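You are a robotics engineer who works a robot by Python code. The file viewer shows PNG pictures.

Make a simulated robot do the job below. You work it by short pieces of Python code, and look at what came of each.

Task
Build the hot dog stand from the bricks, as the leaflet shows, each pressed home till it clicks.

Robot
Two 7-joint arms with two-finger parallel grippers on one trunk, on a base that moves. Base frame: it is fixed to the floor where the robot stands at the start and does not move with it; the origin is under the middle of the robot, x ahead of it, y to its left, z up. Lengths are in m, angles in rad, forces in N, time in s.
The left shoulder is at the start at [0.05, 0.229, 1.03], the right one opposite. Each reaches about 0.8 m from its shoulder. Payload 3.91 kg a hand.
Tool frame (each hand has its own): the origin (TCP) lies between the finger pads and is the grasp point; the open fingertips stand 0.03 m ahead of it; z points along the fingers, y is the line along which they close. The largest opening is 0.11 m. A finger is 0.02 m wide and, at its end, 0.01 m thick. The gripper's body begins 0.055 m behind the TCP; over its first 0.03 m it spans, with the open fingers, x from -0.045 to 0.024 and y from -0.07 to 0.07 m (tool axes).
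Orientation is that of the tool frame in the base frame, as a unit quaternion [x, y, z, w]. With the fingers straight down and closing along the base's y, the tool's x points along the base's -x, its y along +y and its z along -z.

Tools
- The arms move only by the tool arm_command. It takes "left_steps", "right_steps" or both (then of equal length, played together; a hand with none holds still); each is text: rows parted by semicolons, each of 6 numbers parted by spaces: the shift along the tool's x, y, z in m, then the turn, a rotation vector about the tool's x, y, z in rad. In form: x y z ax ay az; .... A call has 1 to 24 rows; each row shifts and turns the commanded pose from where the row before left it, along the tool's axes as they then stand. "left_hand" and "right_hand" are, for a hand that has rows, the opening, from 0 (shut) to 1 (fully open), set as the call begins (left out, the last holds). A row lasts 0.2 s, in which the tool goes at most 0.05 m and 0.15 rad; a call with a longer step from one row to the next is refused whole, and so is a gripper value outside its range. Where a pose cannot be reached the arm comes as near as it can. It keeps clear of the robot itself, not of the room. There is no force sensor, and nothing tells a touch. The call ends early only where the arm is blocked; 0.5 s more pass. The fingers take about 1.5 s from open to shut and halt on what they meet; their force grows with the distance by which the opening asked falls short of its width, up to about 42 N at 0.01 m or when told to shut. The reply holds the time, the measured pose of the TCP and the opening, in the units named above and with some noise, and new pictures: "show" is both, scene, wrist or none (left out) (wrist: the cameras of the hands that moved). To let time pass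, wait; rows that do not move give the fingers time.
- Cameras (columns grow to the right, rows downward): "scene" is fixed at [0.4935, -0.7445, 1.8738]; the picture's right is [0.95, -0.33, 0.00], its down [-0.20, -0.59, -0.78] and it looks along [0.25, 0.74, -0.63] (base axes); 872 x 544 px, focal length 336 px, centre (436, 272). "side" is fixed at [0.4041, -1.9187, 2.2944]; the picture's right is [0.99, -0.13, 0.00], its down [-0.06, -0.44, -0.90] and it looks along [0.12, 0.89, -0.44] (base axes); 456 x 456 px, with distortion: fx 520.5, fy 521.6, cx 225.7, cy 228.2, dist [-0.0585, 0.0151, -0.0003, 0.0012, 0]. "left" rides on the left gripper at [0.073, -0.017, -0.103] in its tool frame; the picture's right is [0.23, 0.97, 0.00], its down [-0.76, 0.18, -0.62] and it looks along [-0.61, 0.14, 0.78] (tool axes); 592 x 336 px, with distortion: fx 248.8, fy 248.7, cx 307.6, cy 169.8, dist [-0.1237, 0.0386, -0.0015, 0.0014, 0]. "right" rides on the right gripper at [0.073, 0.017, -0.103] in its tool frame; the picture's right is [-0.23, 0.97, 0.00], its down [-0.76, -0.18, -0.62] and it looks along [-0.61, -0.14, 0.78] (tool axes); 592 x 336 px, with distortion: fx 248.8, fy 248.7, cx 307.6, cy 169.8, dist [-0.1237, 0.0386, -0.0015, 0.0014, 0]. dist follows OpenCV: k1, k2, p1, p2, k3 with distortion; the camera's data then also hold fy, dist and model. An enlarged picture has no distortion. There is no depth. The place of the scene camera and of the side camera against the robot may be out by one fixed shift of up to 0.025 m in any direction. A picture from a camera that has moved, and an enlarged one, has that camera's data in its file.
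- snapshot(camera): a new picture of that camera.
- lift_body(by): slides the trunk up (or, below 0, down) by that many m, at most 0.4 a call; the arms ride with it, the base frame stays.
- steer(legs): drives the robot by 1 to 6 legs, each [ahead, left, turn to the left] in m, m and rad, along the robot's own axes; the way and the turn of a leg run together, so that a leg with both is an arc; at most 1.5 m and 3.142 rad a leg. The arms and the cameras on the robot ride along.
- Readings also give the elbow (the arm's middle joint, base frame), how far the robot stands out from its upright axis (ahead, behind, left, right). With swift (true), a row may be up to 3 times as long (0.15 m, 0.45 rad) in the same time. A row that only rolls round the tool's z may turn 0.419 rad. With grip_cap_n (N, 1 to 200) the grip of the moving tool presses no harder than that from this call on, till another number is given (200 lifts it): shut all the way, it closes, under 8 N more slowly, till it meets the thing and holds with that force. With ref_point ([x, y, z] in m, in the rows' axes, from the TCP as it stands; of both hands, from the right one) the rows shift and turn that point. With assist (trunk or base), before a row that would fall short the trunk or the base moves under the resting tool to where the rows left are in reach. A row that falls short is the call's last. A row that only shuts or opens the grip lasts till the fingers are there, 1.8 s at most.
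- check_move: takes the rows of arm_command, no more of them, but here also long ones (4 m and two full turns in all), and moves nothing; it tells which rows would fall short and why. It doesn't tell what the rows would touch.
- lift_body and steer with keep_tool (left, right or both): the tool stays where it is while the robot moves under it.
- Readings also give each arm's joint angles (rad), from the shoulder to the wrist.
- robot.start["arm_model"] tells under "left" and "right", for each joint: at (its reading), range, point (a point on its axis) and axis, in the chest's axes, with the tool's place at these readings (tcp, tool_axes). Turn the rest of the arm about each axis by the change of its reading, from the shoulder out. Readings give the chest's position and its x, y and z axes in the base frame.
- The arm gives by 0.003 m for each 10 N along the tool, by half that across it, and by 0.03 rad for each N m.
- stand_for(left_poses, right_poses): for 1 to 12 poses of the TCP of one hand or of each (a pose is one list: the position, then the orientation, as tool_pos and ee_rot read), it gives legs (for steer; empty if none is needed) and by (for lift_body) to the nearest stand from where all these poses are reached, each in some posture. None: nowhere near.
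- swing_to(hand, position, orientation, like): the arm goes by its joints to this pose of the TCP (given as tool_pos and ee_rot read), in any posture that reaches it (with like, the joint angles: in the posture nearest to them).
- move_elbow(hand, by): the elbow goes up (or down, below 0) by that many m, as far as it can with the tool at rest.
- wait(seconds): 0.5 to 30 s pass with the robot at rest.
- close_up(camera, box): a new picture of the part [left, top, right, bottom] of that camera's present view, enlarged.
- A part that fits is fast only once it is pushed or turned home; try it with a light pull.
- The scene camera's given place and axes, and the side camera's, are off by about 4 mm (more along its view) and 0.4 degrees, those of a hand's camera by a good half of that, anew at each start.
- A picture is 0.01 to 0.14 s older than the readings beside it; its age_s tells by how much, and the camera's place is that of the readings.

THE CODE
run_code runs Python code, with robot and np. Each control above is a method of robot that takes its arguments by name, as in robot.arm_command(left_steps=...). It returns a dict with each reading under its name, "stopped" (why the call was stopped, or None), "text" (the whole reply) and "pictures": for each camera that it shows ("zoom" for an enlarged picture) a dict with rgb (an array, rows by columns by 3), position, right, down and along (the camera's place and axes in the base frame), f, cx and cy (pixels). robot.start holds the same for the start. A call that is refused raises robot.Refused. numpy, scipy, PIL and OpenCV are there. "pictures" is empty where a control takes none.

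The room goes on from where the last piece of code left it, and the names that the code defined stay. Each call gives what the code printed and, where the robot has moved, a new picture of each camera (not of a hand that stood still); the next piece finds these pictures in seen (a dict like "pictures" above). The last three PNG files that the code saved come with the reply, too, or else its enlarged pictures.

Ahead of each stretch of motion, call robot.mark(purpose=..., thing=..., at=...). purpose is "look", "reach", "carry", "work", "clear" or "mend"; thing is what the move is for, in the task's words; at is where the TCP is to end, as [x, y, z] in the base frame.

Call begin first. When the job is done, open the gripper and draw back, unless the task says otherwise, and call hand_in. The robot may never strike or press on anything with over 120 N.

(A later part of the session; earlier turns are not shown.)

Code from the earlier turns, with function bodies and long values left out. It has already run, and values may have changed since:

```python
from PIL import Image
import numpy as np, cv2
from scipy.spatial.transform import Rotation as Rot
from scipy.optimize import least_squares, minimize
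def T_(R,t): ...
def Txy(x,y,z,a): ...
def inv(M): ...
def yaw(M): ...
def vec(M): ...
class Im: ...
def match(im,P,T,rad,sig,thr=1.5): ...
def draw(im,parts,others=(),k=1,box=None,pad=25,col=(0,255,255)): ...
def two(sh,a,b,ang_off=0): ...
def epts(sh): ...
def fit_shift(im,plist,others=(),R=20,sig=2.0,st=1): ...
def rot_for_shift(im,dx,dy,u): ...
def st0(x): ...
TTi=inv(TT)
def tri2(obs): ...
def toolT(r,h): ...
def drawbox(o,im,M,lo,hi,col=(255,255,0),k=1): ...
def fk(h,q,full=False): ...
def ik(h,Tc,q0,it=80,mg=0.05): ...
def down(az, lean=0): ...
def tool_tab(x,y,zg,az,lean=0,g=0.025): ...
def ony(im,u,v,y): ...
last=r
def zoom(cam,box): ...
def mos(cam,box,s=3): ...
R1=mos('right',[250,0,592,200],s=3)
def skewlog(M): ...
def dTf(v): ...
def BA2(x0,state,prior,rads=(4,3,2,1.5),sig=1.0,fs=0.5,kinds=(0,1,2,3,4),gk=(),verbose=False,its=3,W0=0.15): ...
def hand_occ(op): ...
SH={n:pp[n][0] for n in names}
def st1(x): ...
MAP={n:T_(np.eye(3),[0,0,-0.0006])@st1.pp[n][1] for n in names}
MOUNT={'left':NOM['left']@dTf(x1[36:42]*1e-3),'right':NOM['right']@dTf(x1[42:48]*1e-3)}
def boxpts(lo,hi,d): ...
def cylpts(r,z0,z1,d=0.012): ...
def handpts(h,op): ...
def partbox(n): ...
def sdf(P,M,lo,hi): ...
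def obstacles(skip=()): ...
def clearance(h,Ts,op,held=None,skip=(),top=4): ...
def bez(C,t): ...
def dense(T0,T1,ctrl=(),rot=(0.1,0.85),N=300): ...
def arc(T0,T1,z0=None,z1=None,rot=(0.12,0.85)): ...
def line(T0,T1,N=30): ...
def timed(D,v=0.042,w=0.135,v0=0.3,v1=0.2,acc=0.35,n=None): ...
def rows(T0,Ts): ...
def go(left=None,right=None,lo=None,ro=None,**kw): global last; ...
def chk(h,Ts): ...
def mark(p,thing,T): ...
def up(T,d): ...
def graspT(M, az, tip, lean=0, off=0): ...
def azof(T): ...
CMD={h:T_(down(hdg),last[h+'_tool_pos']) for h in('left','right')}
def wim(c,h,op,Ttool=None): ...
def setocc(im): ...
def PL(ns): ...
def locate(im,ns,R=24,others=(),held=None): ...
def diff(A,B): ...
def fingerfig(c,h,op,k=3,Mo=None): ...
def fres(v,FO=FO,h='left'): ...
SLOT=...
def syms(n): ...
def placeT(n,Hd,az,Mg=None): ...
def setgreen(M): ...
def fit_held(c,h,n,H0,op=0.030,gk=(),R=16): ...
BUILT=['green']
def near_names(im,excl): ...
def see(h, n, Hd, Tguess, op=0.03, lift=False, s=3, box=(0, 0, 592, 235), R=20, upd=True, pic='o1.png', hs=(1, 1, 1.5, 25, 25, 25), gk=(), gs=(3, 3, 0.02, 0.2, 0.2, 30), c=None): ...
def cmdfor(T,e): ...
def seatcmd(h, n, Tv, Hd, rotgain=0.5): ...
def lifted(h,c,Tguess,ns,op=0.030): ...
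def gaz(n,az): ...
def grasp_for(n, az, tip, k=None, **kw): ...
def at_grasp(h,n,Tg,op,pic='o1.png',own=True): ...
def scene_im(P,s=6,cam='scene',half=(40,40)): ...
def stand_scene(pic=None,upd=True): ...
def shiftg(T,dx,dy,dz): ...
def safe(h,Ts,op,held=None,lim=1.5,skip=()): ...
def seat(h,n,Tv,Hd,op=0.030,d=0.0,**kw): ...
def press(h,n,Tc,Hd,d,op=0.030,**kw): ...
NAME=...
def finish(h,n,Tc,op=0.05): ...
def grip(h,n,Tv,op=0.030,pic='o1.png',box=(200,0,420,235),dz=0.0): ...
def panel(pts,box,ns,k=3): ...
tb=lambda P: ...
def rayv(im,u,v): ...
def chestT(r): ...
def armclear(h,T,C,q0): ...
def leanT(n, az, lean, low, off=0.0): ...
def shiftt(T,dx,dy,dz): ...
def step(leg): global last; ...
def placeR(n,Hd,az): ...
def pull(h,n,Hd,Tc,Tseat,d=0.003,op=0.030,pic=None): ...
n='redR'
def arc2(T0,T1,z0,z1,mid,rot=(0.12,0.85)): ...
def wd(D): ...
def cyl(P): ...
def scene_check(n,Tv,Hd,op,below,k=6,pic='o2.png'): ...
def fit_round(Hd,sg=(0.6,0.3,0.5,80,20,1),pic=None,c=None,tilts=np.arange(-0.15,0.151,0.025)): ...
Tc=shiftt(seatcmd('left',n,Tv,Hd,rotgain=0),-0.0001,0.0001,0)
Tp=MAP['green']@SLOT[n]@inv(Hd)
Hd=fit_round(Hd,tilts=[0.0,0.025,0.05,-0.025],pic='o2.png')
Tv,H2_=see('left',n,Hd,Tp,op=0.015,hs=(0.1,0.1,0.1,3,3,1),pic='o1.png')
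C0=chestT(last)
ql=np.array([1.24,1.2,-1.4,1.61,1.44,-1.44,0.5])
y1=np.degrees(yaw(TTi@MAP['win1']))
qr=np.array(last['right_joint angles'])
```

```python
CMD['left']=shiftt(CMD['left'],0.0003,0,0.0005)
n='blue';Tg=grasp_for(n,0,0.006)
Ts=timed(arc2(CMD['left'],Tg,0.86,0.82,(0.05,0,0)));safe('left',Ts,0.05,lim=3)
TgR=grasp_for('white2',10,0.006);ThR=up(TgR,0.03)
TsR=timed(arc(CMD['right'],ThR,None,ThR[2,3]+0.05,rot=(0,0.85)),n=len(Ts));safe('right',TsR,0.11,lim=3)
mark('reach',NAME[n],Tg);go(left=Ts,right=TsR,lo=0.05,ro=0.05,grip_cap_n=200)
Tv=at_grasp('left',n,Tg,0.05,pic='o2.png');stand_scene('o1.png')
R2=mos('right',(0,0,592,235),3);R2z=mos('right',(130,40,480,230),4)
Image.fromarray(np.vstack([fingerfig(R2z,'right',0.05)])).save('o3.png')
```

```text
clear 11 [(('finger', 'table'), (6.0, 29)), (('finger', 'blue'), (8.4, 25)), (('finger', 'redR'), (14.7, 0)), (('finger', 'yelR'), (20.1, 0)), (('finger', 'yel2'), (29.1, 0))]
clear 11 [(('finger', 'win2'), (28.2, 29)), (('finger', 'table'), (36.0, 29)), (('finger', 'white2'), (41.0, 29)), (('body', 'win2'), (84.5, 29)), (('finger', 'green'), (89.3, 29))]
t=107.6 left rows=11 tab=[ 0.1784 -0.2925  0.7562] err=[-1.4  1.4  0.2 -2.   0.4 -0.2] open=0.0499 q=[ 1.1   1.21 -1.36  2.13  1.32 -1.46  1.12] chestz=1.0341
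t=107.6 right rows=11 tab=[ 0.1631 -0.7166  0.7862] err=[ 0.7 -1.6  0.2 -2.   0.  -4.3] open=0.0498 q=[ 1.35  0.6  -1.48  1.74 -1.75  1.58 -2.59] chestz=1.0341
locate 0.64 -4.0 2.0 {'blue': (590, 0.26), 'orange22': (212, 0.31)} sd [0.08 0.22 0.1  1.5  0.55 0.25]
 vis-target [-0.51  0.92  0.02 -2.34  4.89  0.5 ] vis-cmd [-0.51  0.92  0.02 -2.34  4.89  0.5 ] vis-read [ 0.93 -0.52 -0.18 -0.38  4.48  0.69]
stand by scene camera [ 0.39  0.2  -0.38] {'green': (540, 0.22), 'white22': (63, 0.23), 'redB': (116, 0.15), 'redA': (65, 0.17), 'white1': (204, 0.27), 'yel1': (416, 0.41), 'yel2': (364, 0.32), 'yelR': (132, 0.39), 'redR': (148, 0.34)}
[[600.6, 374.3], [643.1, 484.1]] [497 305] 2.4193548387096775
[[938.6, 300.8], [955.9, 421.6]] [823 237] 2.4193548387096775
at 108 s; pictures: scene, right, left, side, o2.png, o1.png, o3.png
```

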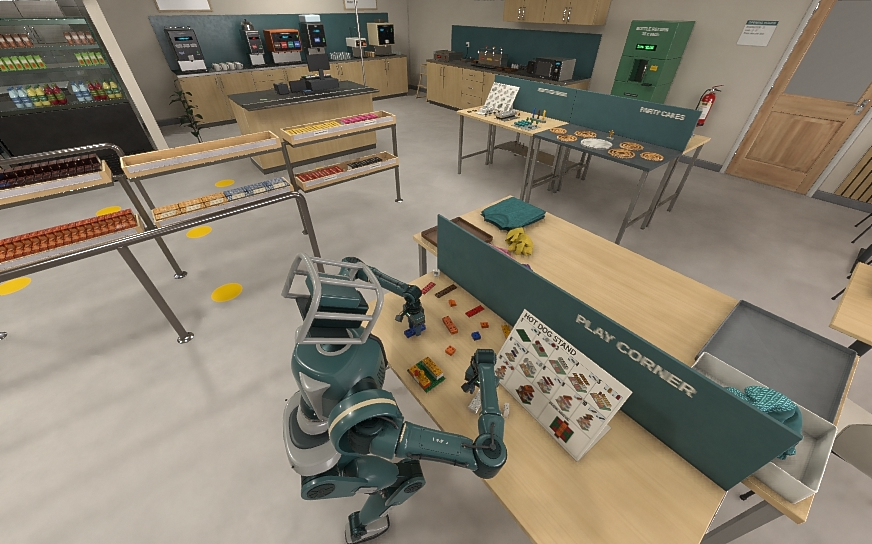

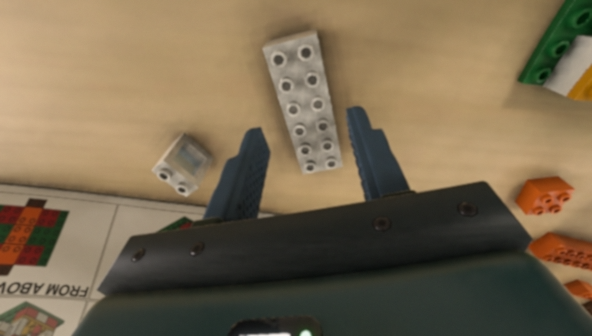

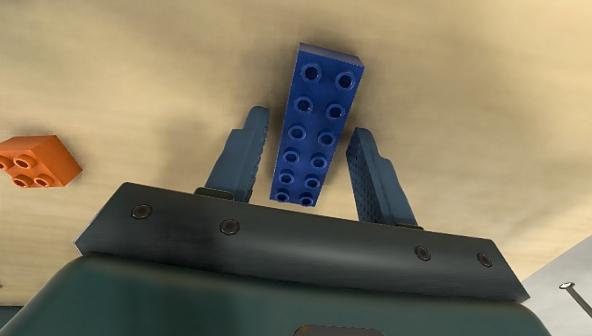

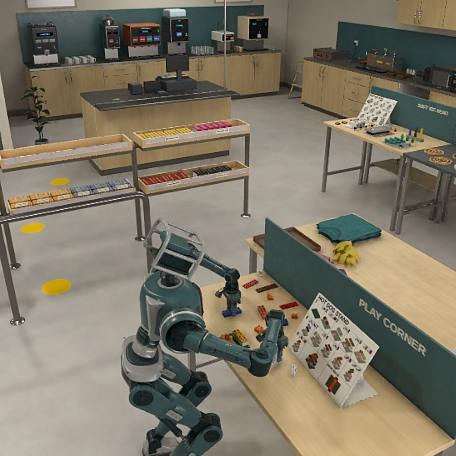

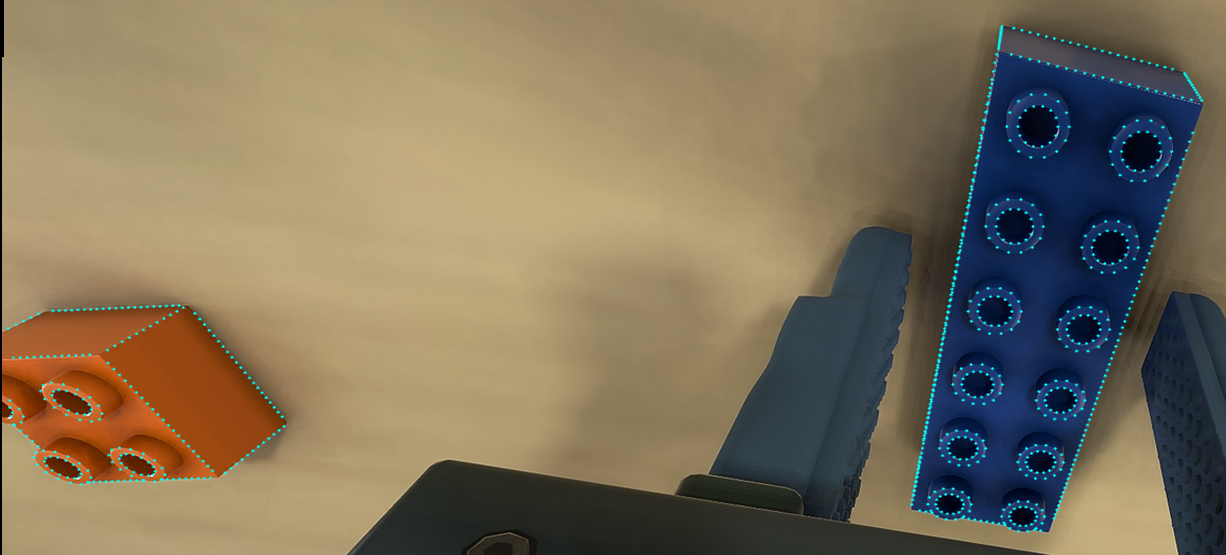

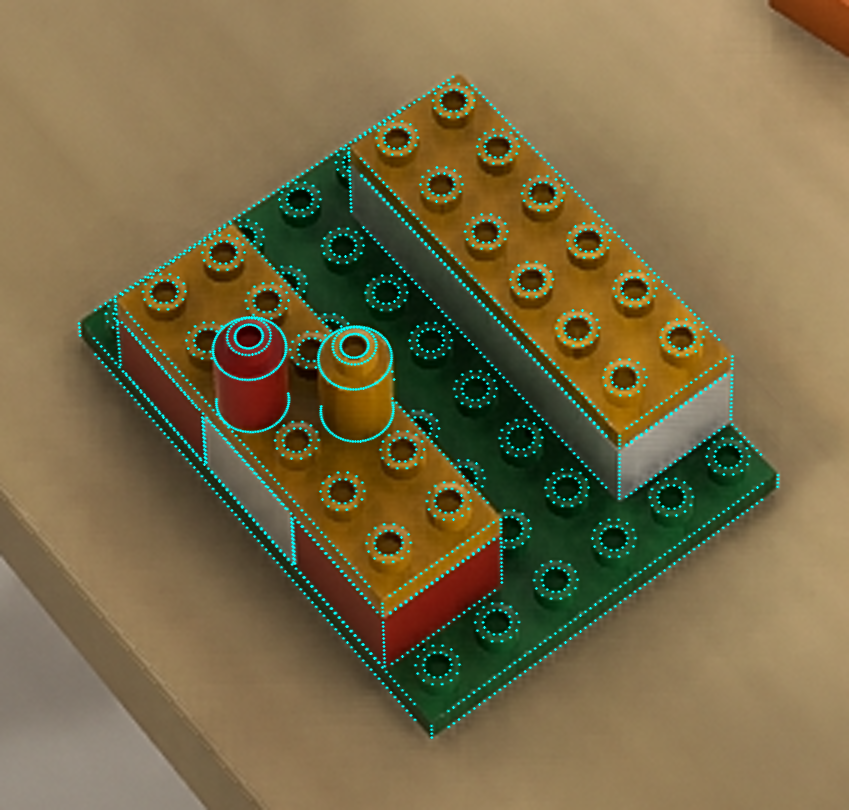

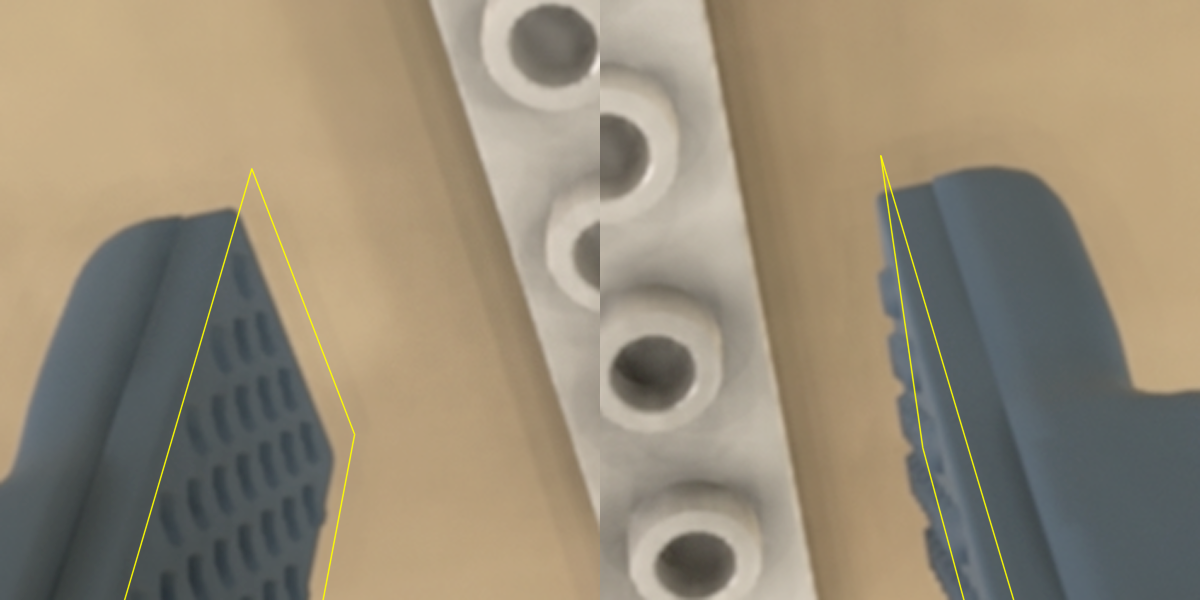

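```python
FOR=[(R2z,0.05,-1,1,594.6,391.0),(R2z,0.05,-1,-1,635.1,494.3),(R2z,0.05,1,1,937.5,317.2),(R1,0.11,1,1,477.0,338.5),(R1,0.11,1,-1,477.0,431.0)]
sol=least_squares(lambda w:fres(np.r_[w[0],9.8,w[1],1.03,w[2],w[3:6]],FOR,'right'),[0,0,30,0,0,0]);print(sol.x,sol.fun)
w=sol.x;MOUNT['right']=T_(np.eye(3),np.array([-w[0],-w[1],30-w[2]])*1e-3)@dTf(np.r_[0,0,0,w[3:6]]*1e-3)@MOUNT['right'];print(MOUNT['right'])
iR2=wim(R2,'right',0.05,CMD['right']);TvR=locate(iR2,near_names(iR2,[]));print('right vis-cmd',diff(TvR,CMD['right']),'vis-read',diff(TvR,toolT(last,'right')))
def seat(h,n,Tv,Hd,op=0.030,**kw):
    Tc=seatcmd(h,n,Tv,Hd);Tp=MAP['green']@SLOT[n]@inv(Hd)
    mark('work',NAME[n],Tp)
    go(**{h:[up(Tc,0.0066),up(Tc,0.0048),up(Tc,0.0034),up(Tc,0.002)]})
    Tv,Hn=see(h,n,Hd,up(Tp,0.0035),op=op,hs=(0.3,0.3,0.3,6,6,6),**kw)
    return Tc,Tv,Hn
Hd=grip('left',n,Tv,pic=None)
Tp=placeT(n,Hd,-90);Th=shiftg(Tp,0,0,0.009)
Ts=timed(arc2(CMD['left'],Th,0.83,0.86,(0.03,0,0)))
safe('left',Ts,0.03,(n,Hd))
mark('carry',NAME[n],Tp)
go(left=Ts)
Tv,Hd=see('left',n,Hd,Th,pic='o1.png',hs=(0.3,0.3,0.3,6,6,6))
assert np.abs(see.e[:2]).max()<3 and 7<see.e[2]<11 and np.abs(see.e[3:]).max()<25
Tc,Tv,Hd=seat('left',n,Tv,Hd,pic=None)
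if see.e[2]<3.9 and np.abs(see.e[:2]).max()<0.4:
    Tv,Hd=press('left',n,Tc,Hd,0.0145,pic='o2.png')
```

```text
[-2.7159 -1.3967 31.2088  2.4764  0.0201 -1.5867] [-0.5665 -0.3435  0.1838  0.9635  1.3692  0.2062 -0.6302 -0.0603 -0.7102 -0.9578  0.8255  0.0067 -0.5289]
[[-0.226  -0.7606 -0.6086  0.0746]
 [ 0.9741 -0.1767 -0.141   0.0182]
 [-0.0003 -0.6247  0.7809 -0.1032]
 [ 0.      0.      0.      1.    ]]
locate 0.54 6.0 -10.0 {'white2': (553, 0.43), 'orange22': (146, 0.46), 'win2': (183, 0.46)} sd [0.09 0.34 0.07 1.89 0.44 0.36]
right vis-cmd [ 2.66 -1.13 -0.03 -3.57 -0.48 -4.19] vis-read [ 2.01  0.47 -0.23 -1.57 -0.52  0.15]
t=108.3 left rows=1 tab=[ 0.1784 -0.2925  0.7562] err=[-1.5  1.5  0.2 -2.   0.4 -2.2] open=0.0304 q=[ 1.1   1.21 -1.36  2.13  1.32 -1.46  1.12] chestz=1.0341
held blue 0.68 4.0 2.0 {(0, 0): (477, 0.25)} pos [-0.8  -0.18 36.  ] zaxis [    5.6    -1.  -1000. ] xaxis [-1000.     -0.6    -5.6] sd [0.08 0.05 0.1  2.57 1.75 0.85]
 vs before grip [ 0.06  0.61  0.02 -1.68 -0.92 -0.1 ]
clear 16 [(('held', 'yel1'), (4.7, 44)), (('finger', 'yel1'), (10.6, 44)), (('held', 'white1'), (11.1, 44)), (('finger', 'white1'), (17.0, 44)), (('finger', 'yelR'), (21.9, 44))]
t=112.7 left rows=16 tab=[ 0.1124 -0.5033  0.7963] err=[-1.1  0.  -0.7 -5.6 -1.  -0.6] open=0.0304 q=[ 1.31  0.52 -1.46  2.06  1.37 -1.66  0.23] chestz=1.0327
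see 0.63 -4.0 0.0 0.7 0.0 1.0 {'green': (405, 0.39), 'white22': (55, 0.32), 'redB': (66, 0.34), 'redA': (116, 0.51), 'white1': (128, 0.38), 'yel1': (101, 0.56), 'yel2': (483, 0.3), 'yelR': (158, 0.69), 'redR': (211, 0.35), 'blue': (477, 0.22), 'orange22': (257, 0.32), 'blue22': (112, 0.22), 'yel3': (58, 0.37)}
 stand moved [ 0.08 -0.13  0.    0.01  0.03 -0.54] sd [0.11 0.09 0.02 0.2  0.2  0.63] | vis-cmd [ 0.71  0.48 -0.05 -4.34  1.57  2.69] vis-read [1.82 0.44 0.66 1.3  2.6  3.28]
 slip in hand [-0.03  0.01  0.15  0.67  1.71  1.07] | PIECE-SEAT (table axes) [ 0.78  0.46  9.11 -2.65  0.93  4.3 ]
t=113.7 left rows=4 tab=[ 0.1129 -0.5034  0.7917] err=[ 0.2  0.5  1.8 -6.9 -0.5  1.5] open=0.0304 q=[ 1.3   0.51 -1.46  2.06  1.35 -1.66  0.22] chestz=1.0328
see 0.61 -2.0 -6.0 0.7 0.0 0.0 {'green': (393, 0.39), 'white22': (54, 0.38), 'redB': (66, 0.39), 'redA': (115, 0.52), 'white1': (126, 0.29), 'yel1': (79, 0.27), 'yel2': (477, 0.31), 'yelR': (156, 0.69), 'redR': (206, 0.36), 'blue': (469, 0.24), 'orange22': (254, 0.39), 'blue22': (86, 0.23)}
 stand moved [-0.01 -0.03  0.    0.01  0.01 -0.27] sd [0.11 0.1  0.02 0.2  0.2  0.67] | vis-cmd [ 1.19 -0.11  2.06 -5.85  1.97  4.7 ] vis-read [ 1.   -0.58  0.25  1.1   2.53  3.14]
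 slip in hand [-0.01  0.04  0.01  1.85  0.23 -0.21] | PIECE-SEAT (table axes) [ 0.54 -0.63  4.11 -2.58 -0.97  4.22]
at 114 s; pictures: scene, left, side, o1.png
```

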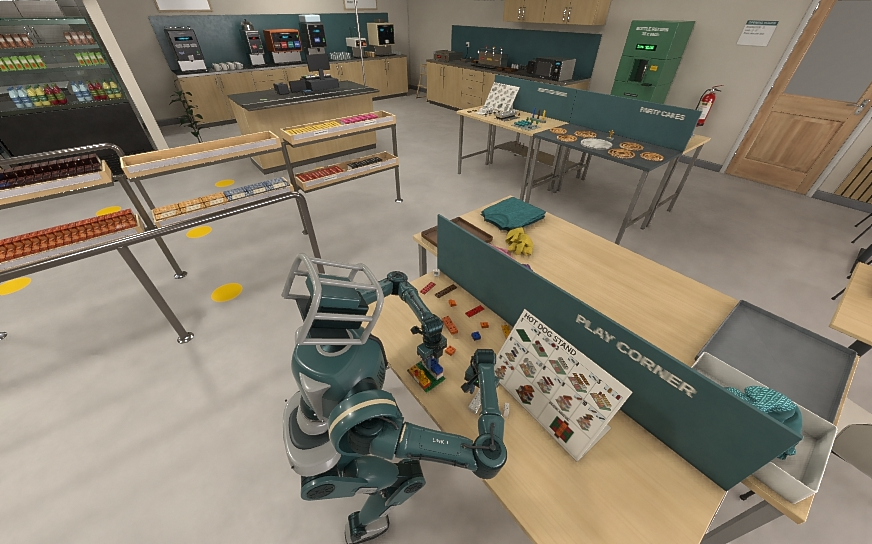

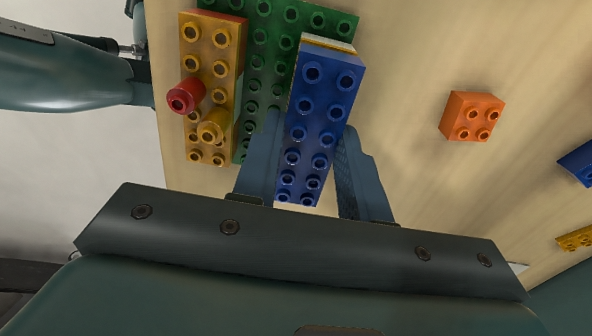

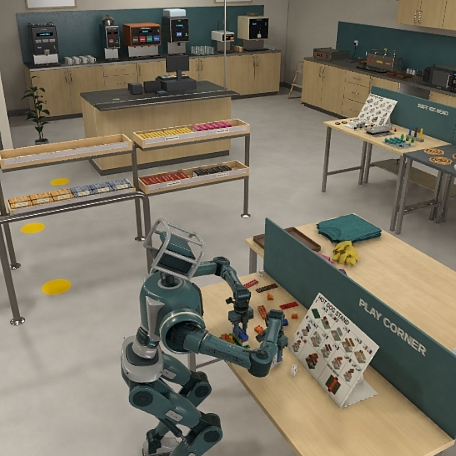

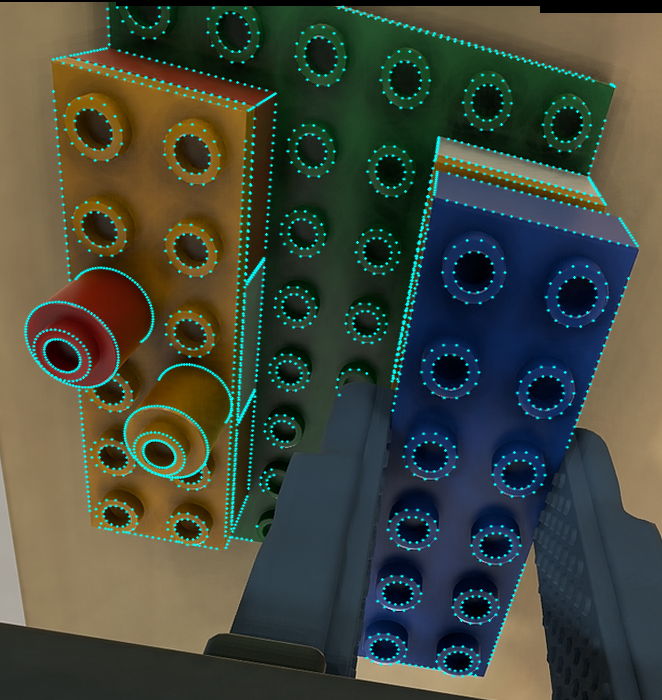

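```python
def nudge(h,n,Tv,Hd,zs,op=0.030,zcur=None,gain=1.0,**kw):
    # move sideways by the measured error; zs: heights over the seat (mm) of the rows; zcur: commanded height now
    cur=Tv@Hd;goal=MAP['green']@SLOT[n];e=diff(cur,goal);zc=e[2] if zcur is None else zcur
    rv=Rot.from_matrix(goal[:3,:3]@cur[:3,:3].T).as_rotvec();rv=np.where(np.abs(rv)>0.008,rv,rv*np.array([0,0,0.6]))
    R_=Rot.from_rotvec(rv).as_matrix();p=cur[:3,3]+gain*(goal[:3,3]-cur[:3,3]);p[2]=cur[2,3]-zc*1e-3
    Tc=T_(R_,p-R_@cur[:3,3])@CMD[h];Tp=goal@inv(Hd)
    go(**{h:[up(Tc,z*1e-3) for z in zs]})
    Tv,Hn=see(h,n,Hd,up(Tp,max(zs[-1],3.5)*1e-3),op=op,hs=(0.2,0.2,0.2,4,4,4),**kw)
    return Tc,Tv,Hn
mark('mend',NAME[n],Tp)
Tc,Tv,Hd=nudge('left',n,Tv,Hd,[4.9,4.9],zcur=2.0,pic=None)
```

```text
t=114.3 left rows=2 tab=[ 0.1117 -0.5018  0.7931] err=[-0.5  1.4  0.3 -6.9 -0.5  4.1] open=0.0304 q=[ 1.3   0.51 -1.46  2.06  1.36 -1.66  0.23] chestz=1.0326
see 0.62 0.0 2.0 0.7 0.0 0.0 {'green': (423, 0.39), 'white22': (54, 0.29), 'redB': (66, 0.43), 'redA': (116, 0.52), 'white1': (101, 0.3), 'yel1': (46, 0.11), 'yel2': (477, 0.33), 'yelR': (152, 0.63), 'redR': (204, 0.33), 'blue': (463, 0.23), 'orange22': (249, 0.37), 'blue22': (87, 0.26)}
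 stand moved [ 0.33 -0.04  0.    0.01  0.01  3.42] sd [0.12 0.1  0.02 0.2  0.2  0.68] | vis-cmd [ 0.9  -0.16 -0.18 -6.52  1.78  6.46] vis-read [ 1.39 -1.61 -0.48  0.42  2.33  2.38]
 slip in hand [-0.04 -0.09  0.05 -3.56  0.85  0.53] | PIECE-SEAT (table axes) [-0.34  0.17  4.83 -2.44  2.38  0.56]
at 114 s; pictures: scene, side, 1044_zoom.png, 1045_zoom.png, 1046_zoom.png
```

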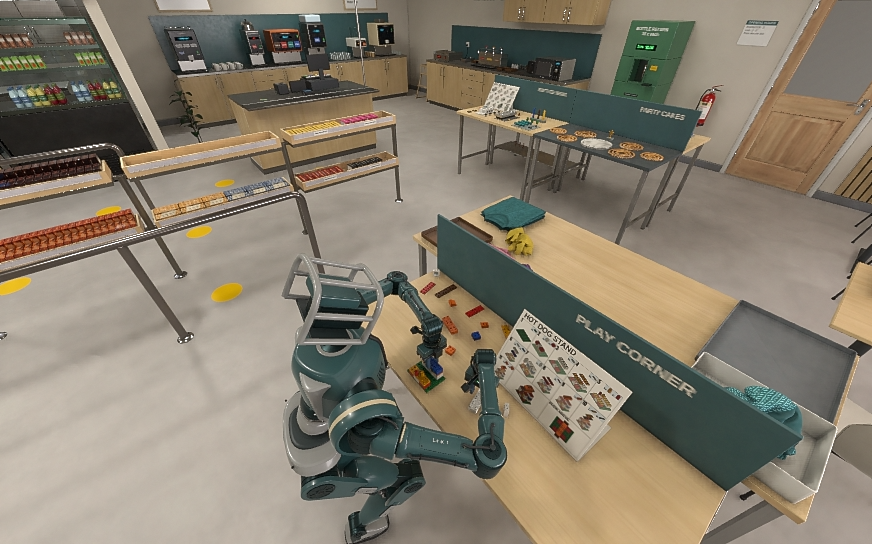

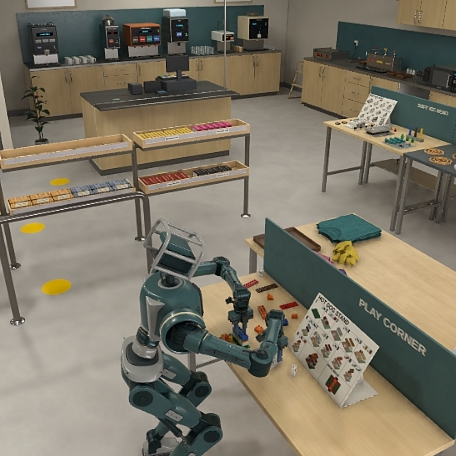

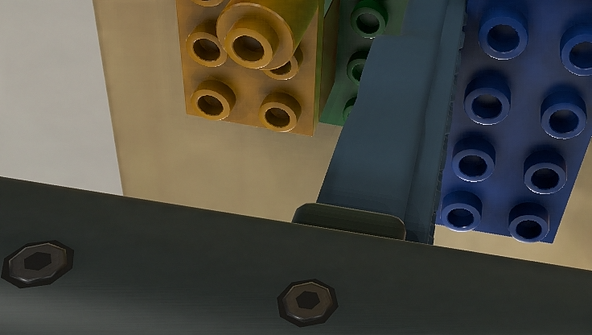

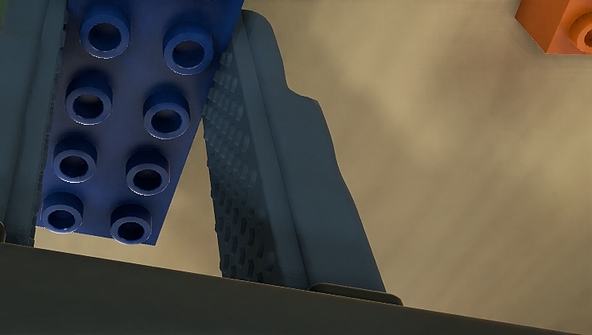

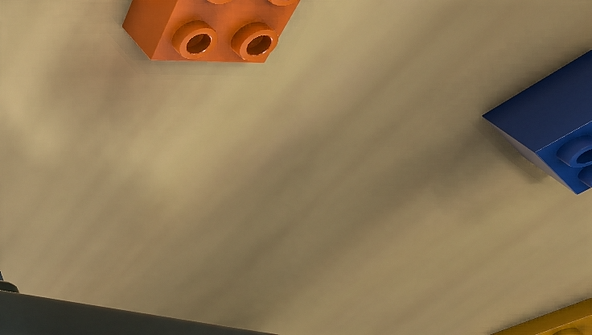

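```python
mark('work',NAME[n],Tp)
Tc,Tv,Hd=nudge('left',n,Tv,Hd,[3.6,2.2],gain=0.3,pic=None)
if see.e[2]<3.85 and np.abs(see.e[:2]).max()<0.4:
    Tv,Hd=press('left',n,Tc,Hd,0.0145,pic='o2.png')
    if see.e[2]<0.6:
        Tseat=Tv.copy();e=pull('left',n,Hd,Tc,Tseat,pic='o1.png')
```

```text
t=115.1 left rows=2 tab=[ 0.1127 -0.5023  0.7916] err=[ 0.4  1.   1.4 -0.9  1.3  1.6] open=0.0304 q=[ 1.3   0.51 -1.47  2.06  1.35 -1.66  0.22] chestz=1.0327
see 0.61 0.0 0.0 0.7 0.0 0.0 {'green': (395, 0.4), 'white22': (55, 0.33), 'redB': (66, 0.39), 'redA': (119, 0.5), 'white1': (111, 0.33), 'yel1': (56, 0.08), 'yel2': (475, 0.3), 'yelR': (154, 0.66), 'redR': (208, 0.36), 'blue': (466, 0.25), 'orange22': (249, 0.34), 'blue22': (77, 0.26), 'yel3': (28, 0.45)}
 stand moved [-0.13  0.22  0.    0.01  0.02 -4.7 ] sd [0.11 0.09 0.02 0.2  0.2  0.65] | vis-cmd [ 1.22 -0.44  1.11  0.07  2.11  2.32] vis-read [ 0.81 -1.47 -0.33  0.96  0.81  0.68]
 slip in hand [-0.03 -0.06  0.04 -2.82  0.3  -0.19] | PIECE-SEAT (table axes) [-0.21  0.13  3.51  4.43  5.53  0.6 ]
t=116.3 left rows=5 tab=[ 0.1127 -0.5015  0.7877] err=[ 0.4  1.8 14.2 -5.1 -6.6  1.6] open=0.0304 q=[ 1.29  0.51 -1.47  2.06  1.34 -1.65  0.22] chestz=1.0329
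see 0.62 0.0 2.0 0.69 0.0 0.0 {'green': (427, 0.33), 'white22': (55, 0.29), 'redB': (66, 0.33), 'redA': (115, 0.56), 'white1': (100, 0.24), 'yel1': (46, 0.18), 'yel2': (477, 0.34), 'yelR': (138, 0.64), 'redR': (207, 0.32), 'blue': (444, 0.2), 'orange22': (246, 0.36), 'blue22': (77, 0.25)}
 stand moved [-0.01 -0.02  0.    0.01  0.01  0.41] sd [0.11 0.1  0.02 0.2  0.2  0.67] | vis-cmd [ 0.97 -0.23 14.19 -6.25 -5.95  3.01] vis-read [ 0.61 -2.02 -0.04 -1.12  0.63  1.39]
 slip in hand [ 0.11  0.06 -0.05  0.37 -1.93 -0.4 ] | PIECE-SEAT (table axes) [-0.09 -0.02 -0.15 -3.8  -2.91  0.48]
t=117.6 left rows=4 tab=[ 0.1124 -0.5019  0.7899] err=[ 0.1  1.4 -1.1  0.3 -0.3  1.6] open=0.0304 q=[ 1.3   0.51 -1.46  2.06  1.35 -1.66  0.22] chestz=1.0319
PULL: stand shift in picture 0.63 0.0 0.0 [-0.01  0.02  0.    0.75  0.53  0.27] piece-seat [-0.09 -0.04 -0.19 -4.5  -2.39  0.14] slip [ 0.01  0.   -0.01  0.21 -0.18 -0.07]
lift [0.5516 0.001 ] {(0, 0): (214, 0.37), (0, 1): (46, 0.3)} hand vs seated [-0.1   0.96  2.71  1.25  6.59 -0.46] vis-cmd [ 0.87  0.73 -0.6  -4.99  0.63  2.56]
at 118 s; pictures: scene, side, o2.png, o1.png
```

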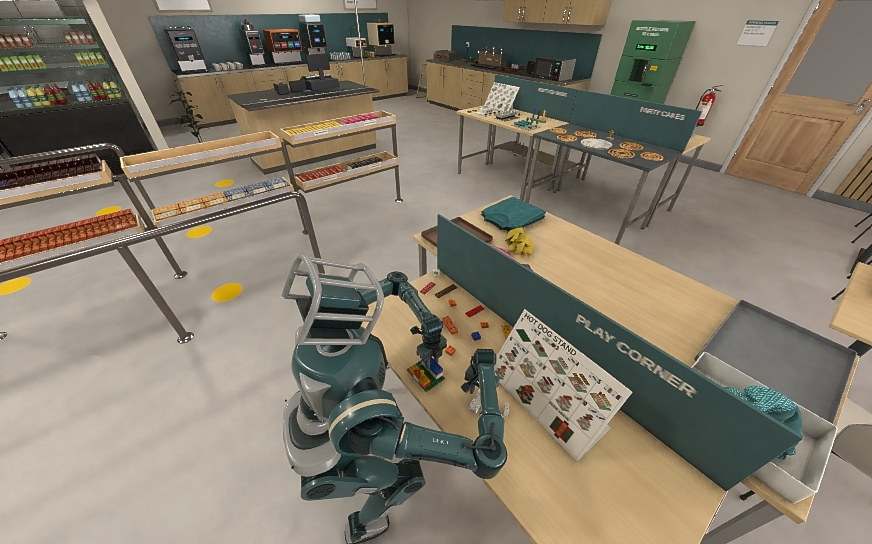

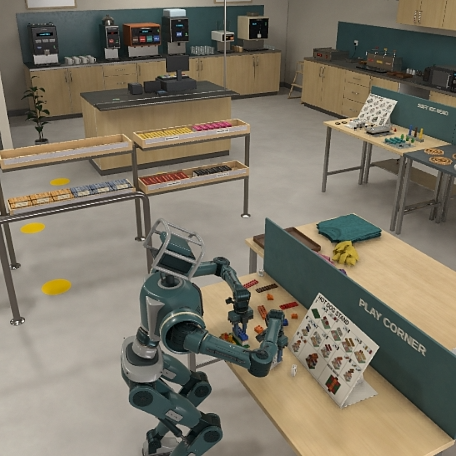

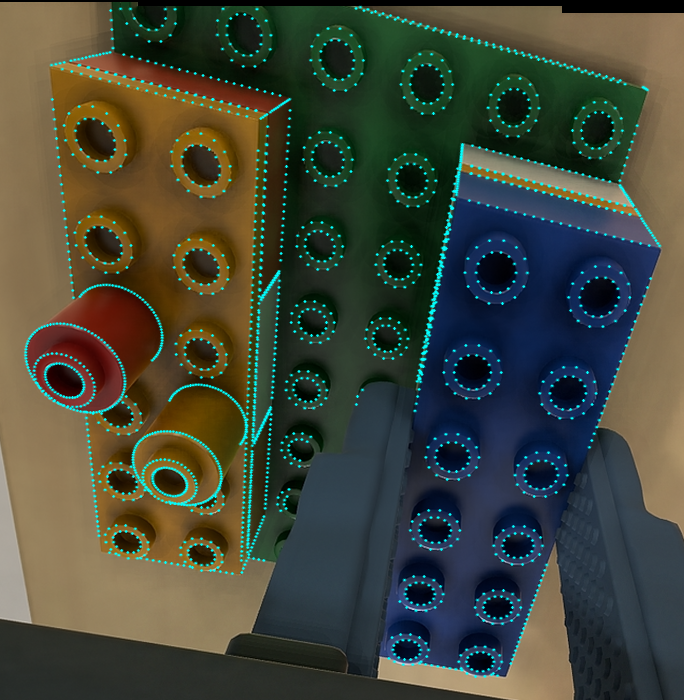

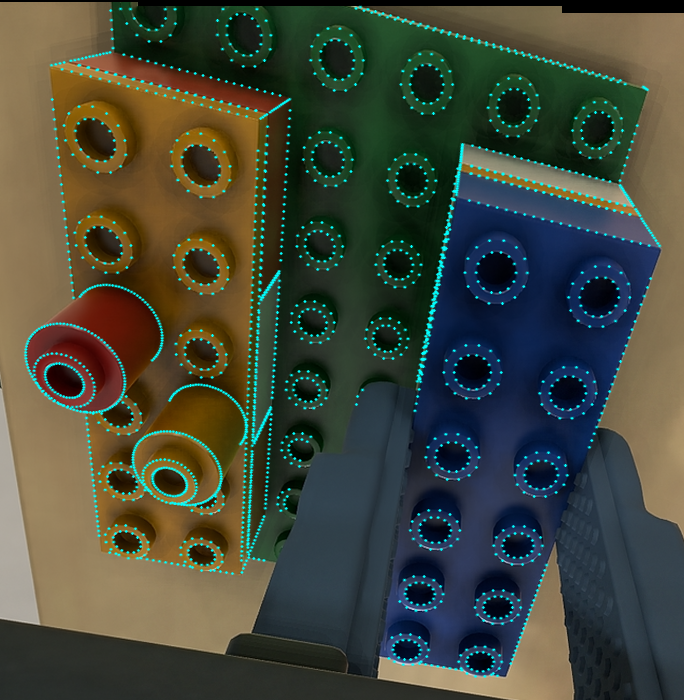

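```python
def audit(ims,ns,cams_free=True):
    m=len(ims);T0=[im.T.copy() for im in ims];allp=list(BUILT)
    def st(x):
        pl=[]
        for b in allp:
            M=MAP['green']@SLOT[b]
            if b in ns:
                i=6*m+6*ns.index(b);M=MAP['green']@T_(np.eye(3),SLOT[b][:3,3])@dTf(x[i:i+6]*1e-3)@T_(SLOT[b][:3,:3],[0,0,0])
            pl.append((SH[b],M))
        return [(im,T0[j]@dTf(x[6*j:6*j+6]*1e-3),pl,[]) for j,im in enumerate(ims)]
    sg=np.r_[[2,2,2,4,4,4]*m,[1,1,1.5,15,15,15]*len(ns)]
    x,cov=BA2(np.zeros(len(sg)),st,lambda x:x/sg,rads=(4,3,2,1.5));sd=np.sqrt(np.diag(cov))
    for i,b in enumerate(ns): print(f'{b:9s}',np.round(x[6*m+6*i:6*m+6*i+6],2),'sd',np.round(sd[6*m+6*i:6*m+6*i+3],2))
    for im,T in zip(ims,T0): im.T=T
assert pull.ok and pull.rise>1.5
imA=see.im;gA=MAP['green'].copy()
finish('left',n,Tc)
CMD['left']=shiftt(CMD['left'],0.0004,0,0)
n='win1';y1=np.degrees(yaw(TTi@MAP[n]));TgL=leanT(n,y1+90,34,0.020,0.004)
T0=CMD['left'];back=TgL@T_(np.eye(3),[0,0,-0.09])
D=dense(T0,TgL,[up(T0,0.08)[:3,3]]*2+[up(back,0.01)[:3,3],back[:3,3]],rot=(0.1,0.8));Ts=timed(D,w=0.145,v1=0.12);safe('left',Ts,0.05,lim=3)
TcR=T_(CMD['right'][:3,:3],CMD['right'][:3,3]+(TgR[:3,3]-TvR[:3,3]));TsR=timed(line(CMD['right'],TcR),v=0.012);safe('right',TsR,0.05,lim=3)
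mark('reach',NAME[n],TgL);go(left=Ts,right=TsR)
ims_=stand_scene('o1.png');imA.T=MAP['green']@inv(gA)@imA.T;setocc(imA);audit([imA,ims_],['redR','yelR','blue'])
TvL=at_grasp('left',n,TgL,0.05,pic='o2.png')
TvR=at_grasp('right','white2',TgR,0.05,pic='o3.png')
```

```text
t=118.1 left rows=1 tab=[ 0.1123 -0.5025  0.7875] err=[ 0.   0.9 -0.5 -0.9  1.3  4.4] open=0.0304 q=[ 1.3   0.51 -1.47  2.06  1.34 -1.66  0.22] chestz=1.032
t=118.9 left rows=1 tab=[ 0.1123 -0.5025  0.7875] err=[ 0.   0.9 -0.5 -0.9  1.3  4.4] open=0.0503 q=[ 1.29  0.51 -1.47  2.06  1.34 -1.66  0.22] chestz=1.032
clear 22 [(('finger', 'win1'), (8.9, 57)), (('finger', 'divider'), (11.1, 62)), (('finger', 'blue'), (11.2, 0)), (('finger', 'yelR'), (17.8, 0)), (('finger', 'table'), (20.0, 62))]
clear 5 [(('finger', 'table'), (6.0, 11)), (('finger', 'white2'), (7.1, 11)), (('finger', 'win2'), (52.6, 1)), (('body', 'win2'), (59.1, 11)), (('body', 'white2'), (67.5, 11))]
t=123.7 left rows=22 tab=[ 0.4931 -0.0514  0.769 ] err=[-1.4  1.3 -1.5  0.6  1.8 -0.4] open=0.0503 q=[ 1.24  0.86 -1.28  0.75  0.89 -1.09  1.04] chestz=1.035
t=123.7 right rows=22 tab=[ 0.1605 -0.7141  0.7561] err=[ 0.7 -0.2  0.1 -2.   2.  -4.3] open=0.0498 q=[ 1.31  0.6  -1.51  1.72 -1.8   1.52 -2.58] chestz=1.035
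stand by scene camera [-0.58 -0.06  2.34] {'green': (529, 0.24), 'white22': (66, 0.26), 'redB': (118, 0.13), 'redA': (66, 0.11), 'white1': (206, 0.24), 'yel1': (179, 0.36), 'yel2': (360, 0.33), 'yelR': (137, 0.41), 'redR': (137, 0.39), 'blue': (435, 0.44)}
redR      [ 0.18 -0.1   0.07 -4.21 -6.53 -0.  ] sd [0.12 0.1  0.15]
yelR      [ 0.26 -0.05  0.    6.37 -0.59 -0.  ] sd [0.13 0.11 0.14]
blue      [ 0.06 -0.01 -0.17  6.86 -3.58  0.25] sd [0.06 0.07 0.1 ]
locate 0.59 -8.0 0.0 {'win1': (181, 0.31)} sd [0.8  0.83 0.43 6.01 5.67 2.7 ]
 vis-target [-0.77  1.09 -0.41  1.82  1.58 10.03] vis-cmd [-0.77  1.09 -0.41  1.82  1.58 10.03] vis-read [ 0.6  -0.25  1.05  1.19 -0.25 10.47]
locate 0.58 -2.0 2.0 {'white2': (498, 0.42), 'orange22': (50, 0.3), 'win2': (159, 0.42)} sd [0.1  0.24 0.09 1.51 0.62 0.33]
 vis-target [-0.11  0.67 -0.16 -2.41  4.34 -3.87] vis-cmd [ 2.55 -0.46 -0.2  -2.41  4.34 -3.87] vis-read [ 1.83 -0.26 -0.26 -0.44  2.3   0.46]
at 124 s; pictures: scene, right, left, side, o1.png, o2.png, o3.png
```

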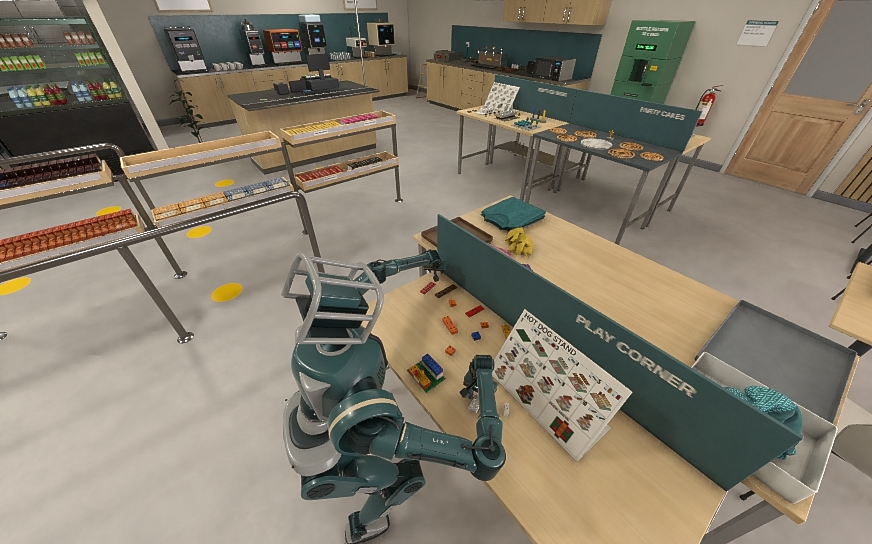

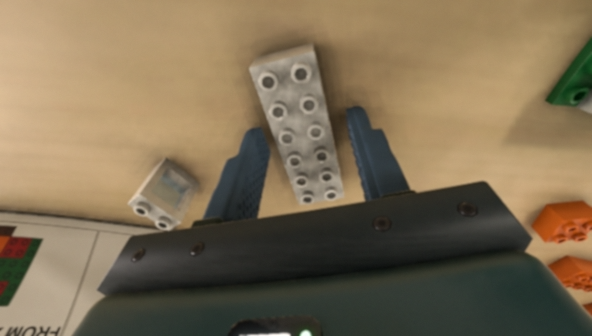

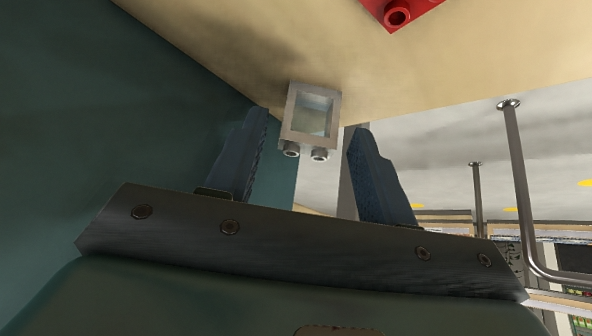

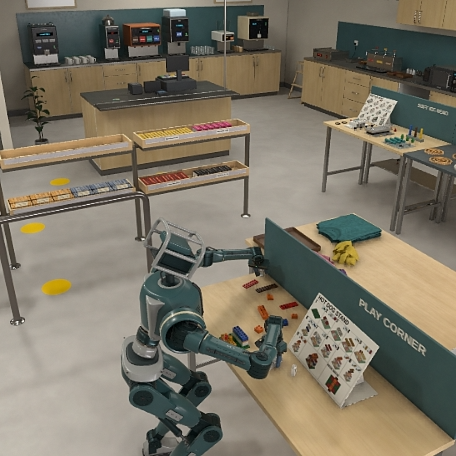

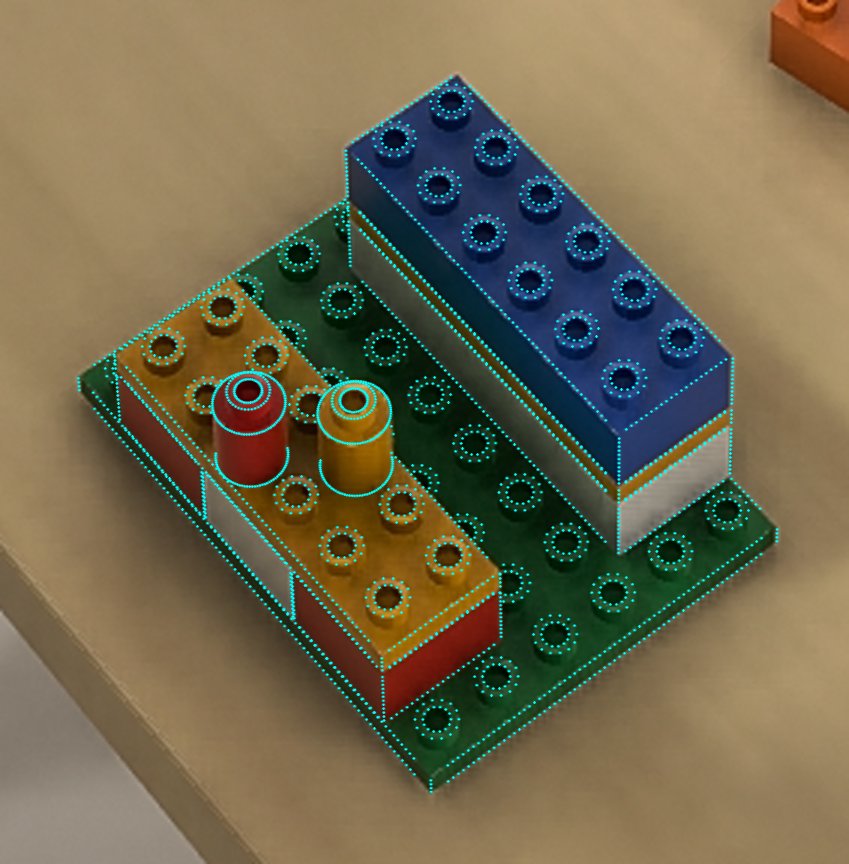

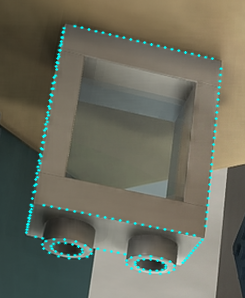

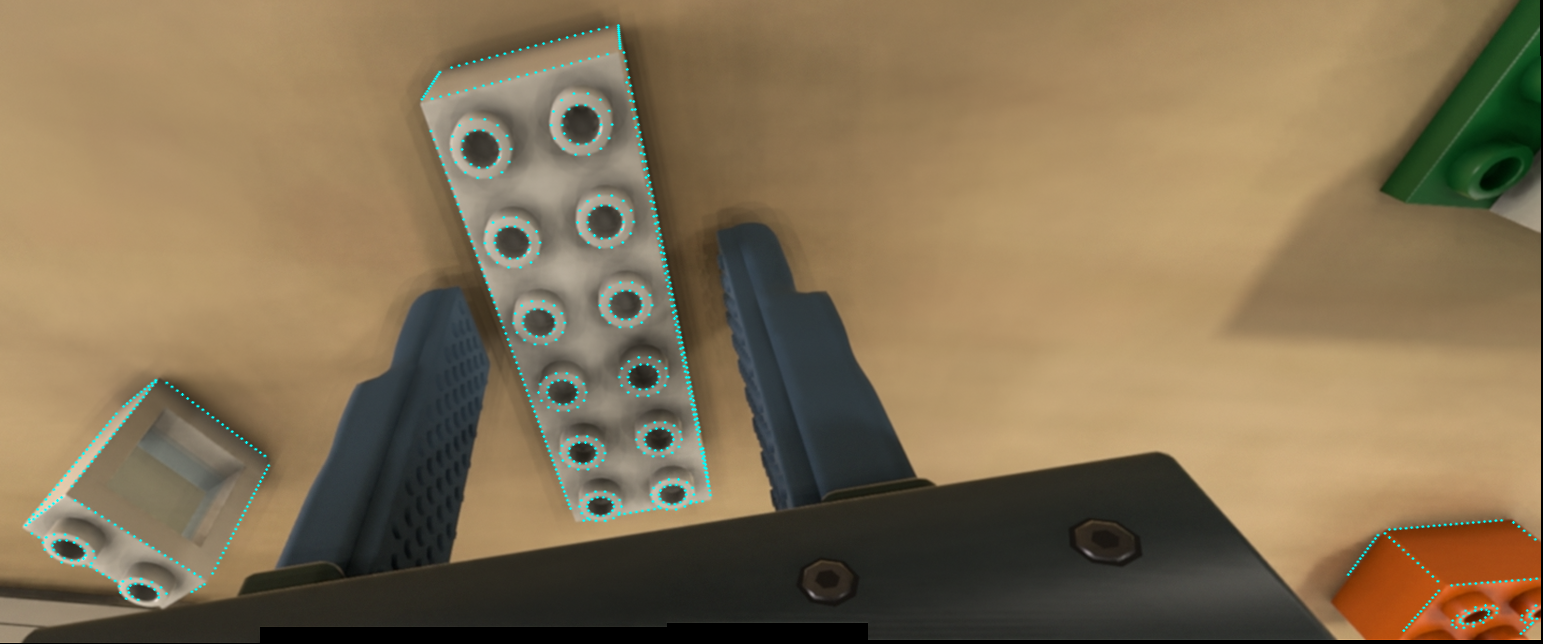

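```python
H0L=inv(TvL)@MAP['win1'];dl=T_(np.eye(3),[0,H0L[1,3]+0.0002,0]);print(H0L[:3,3])
mark('reach',NAME['white2'],TgR)
go(left=[CMD['left']@dl],right=[CMD['right']],lo=0.0,ro=0.0)
HdL,imL=fit_held(mos('left',(250,60,370,180),5),'left','win1',inv(TvL@dl)@MAP['win1']);print(np.round(vec(inv(inv(TvL@dl)@MAP['win1'])@HdL)*1e3,2))
Image.fromarray(draw(imL,[(SH['win1'],HdL)],pad=80)).save('o3.png')
n='white2';h='right';H0=inv(TvR)@MAP[n];Hd,im=fit_held(mos(h,(200,0,420,235),4),h,n,H0);print(np.round(vec(inv(H0)@Hd)*1e3,2))
CMD['right']=shiftt(CMD['right'],0.0017,-0.0005,-0.0002)
Tp=placeT(n,Hd,-90);Th=shiftg(Tp,0,0,0.008)
Ts=timed(arc2(CMD[h],Th,0.87,0.87,(0.0,0,0),rot=(0.15,0.9)),w=0.145);safe(h,Ts,0.03,(n,Hd))
print([(k,v) for k,v in clearance(h,Ts,0.03,(n,Hd),top=60) if k[1] in('win2','leaflet')])
mark('carry',NAME[n],Tp)
go(right=Ts)
Tv,Hd=see(h,n,Hd,Th,pic='o1.png',hs=(0.3,0.3,0.3,6,6,6))
scene_check(n,Tv,Hd,0.03,['blue'],k=4)
```

```text
[ 0.0176 -0.0016  0.0485]
t=124.8 left rows=1 tab=[ 0.4936 -0.0525  0.7686] err=[-1.9  1.2 -1.9  1.2  1.9 -2.1] open=0.0305 q=[ 1.24  0.85 -1.28  0.74  0.89 -1.09  1.05] chestz=1.035
t=124.8 right rows=1 tab=[ 0.1605 -0.7141  0.756 ] err=[ 0.7 -0.2 -0.  -2.   2.  -4.3] open=0.0305 q=[ 1.31  0.6  -1.51  1.72 -1.8   1.52 -2.58] chestz=1.035
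held win1 0.59 0.0 -2.0 {(0, 0): (132, 0.32)} pos [17.96 -0.2  48.51] zaxis [-566.7    3.8 -823.9] xaxis [    3.6 -1000.     -7.1] sd [0.07 0.3  0.24 8.28 3.19 8.1 ]
[ 0.01 -0.33 -0.21 -8.99 -1.48  3.06]
held white2 0.64 6.0 0.0 {(0, 0): (446, 0.41)} pos [-0.32  0.1  36.01] zaxis [    6.     -7.3 -1000. ] xaxis [1000.   -2.    6.] sd [0.07 0.06 0.1  2.84 1.86 1.06]
[-0.25 -0.74 -0.18 -6.37  1.17 -1.87]
clear 18 [(('held', 'blue'), (3.7, 50)), (('finger', 'blue'), (9.5, 50)), (('held', 'yel1'), (22.9, 50)), (('finger', 'yelR'), (24.9, 50)), (('finger', 'yel1'), (28.7, 50))]
[(('finger', 'win2'), (62.2, 0)), (('held', 'leaflet'), (69.7, 0)), (('held', 'win2'), (74.4, 0)), (('body', 'win2'), (74.9, 0)), (('finger', 'leaflet'), (102.7, 0)), (('body', 'leaflet'), (119.6, 0)), (('wrist', 'win2'), (139.6, 0)), (('wrist', 'leaflet'), (154.2, 0)), (('cam', 'win2'), (156.9, 0))]
t=128.7 right rows=18 tab=[ 0.1134 -0.5038  0.8161] err=[-0.  -0.3  0.9  2.7  1.2 -1.4] open=0.0305 q=[ 1.39  0.08 -1.48  1.74 -1.73  1.66 -0.2 ] chestz=1.0351
see 0.62 -4.0 -2.0 0.69 1.0 0.0 {'green': (406, 0.38), 'white22': (34, 0.15), 'redB': (16, 0.83), 'redA': (114, 0.46), 'white1': (90, 0.29), 'yel1': (50, 0.28), 'yel2': (308, 0.27), 'yelR': (105, 0.58), 'redR': (151, 0.51), 'blue': (66, 0.09), 'white2': (404, 0.43), 'orange22': (230, 0.49)}
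 stand moved [ 0.4   0.09  0.    0.02  0.   -0.36] sd [0.51 0.15 0.02 0.2  0.2  3.48] | vis-cmd [ 1.55 -1.19  0.82  1.67  5.81 -2.44] vis-read [ 1.55 -0.9  -0.06 -1.    4.64 -1.01]
 slip in hand [ 0.22 -0.23  0.36 -4.1  -4.09 -0.39] | PIECE-SEAT (table axes) [ 1.48 -0.49  9.18  5.79  1.77 -2.49]
scene stand [-0.4706 -0.0021  0.6862]
at 129 s; pictures: scene, right, left, side, o3.png, o1.png, o2.png
```

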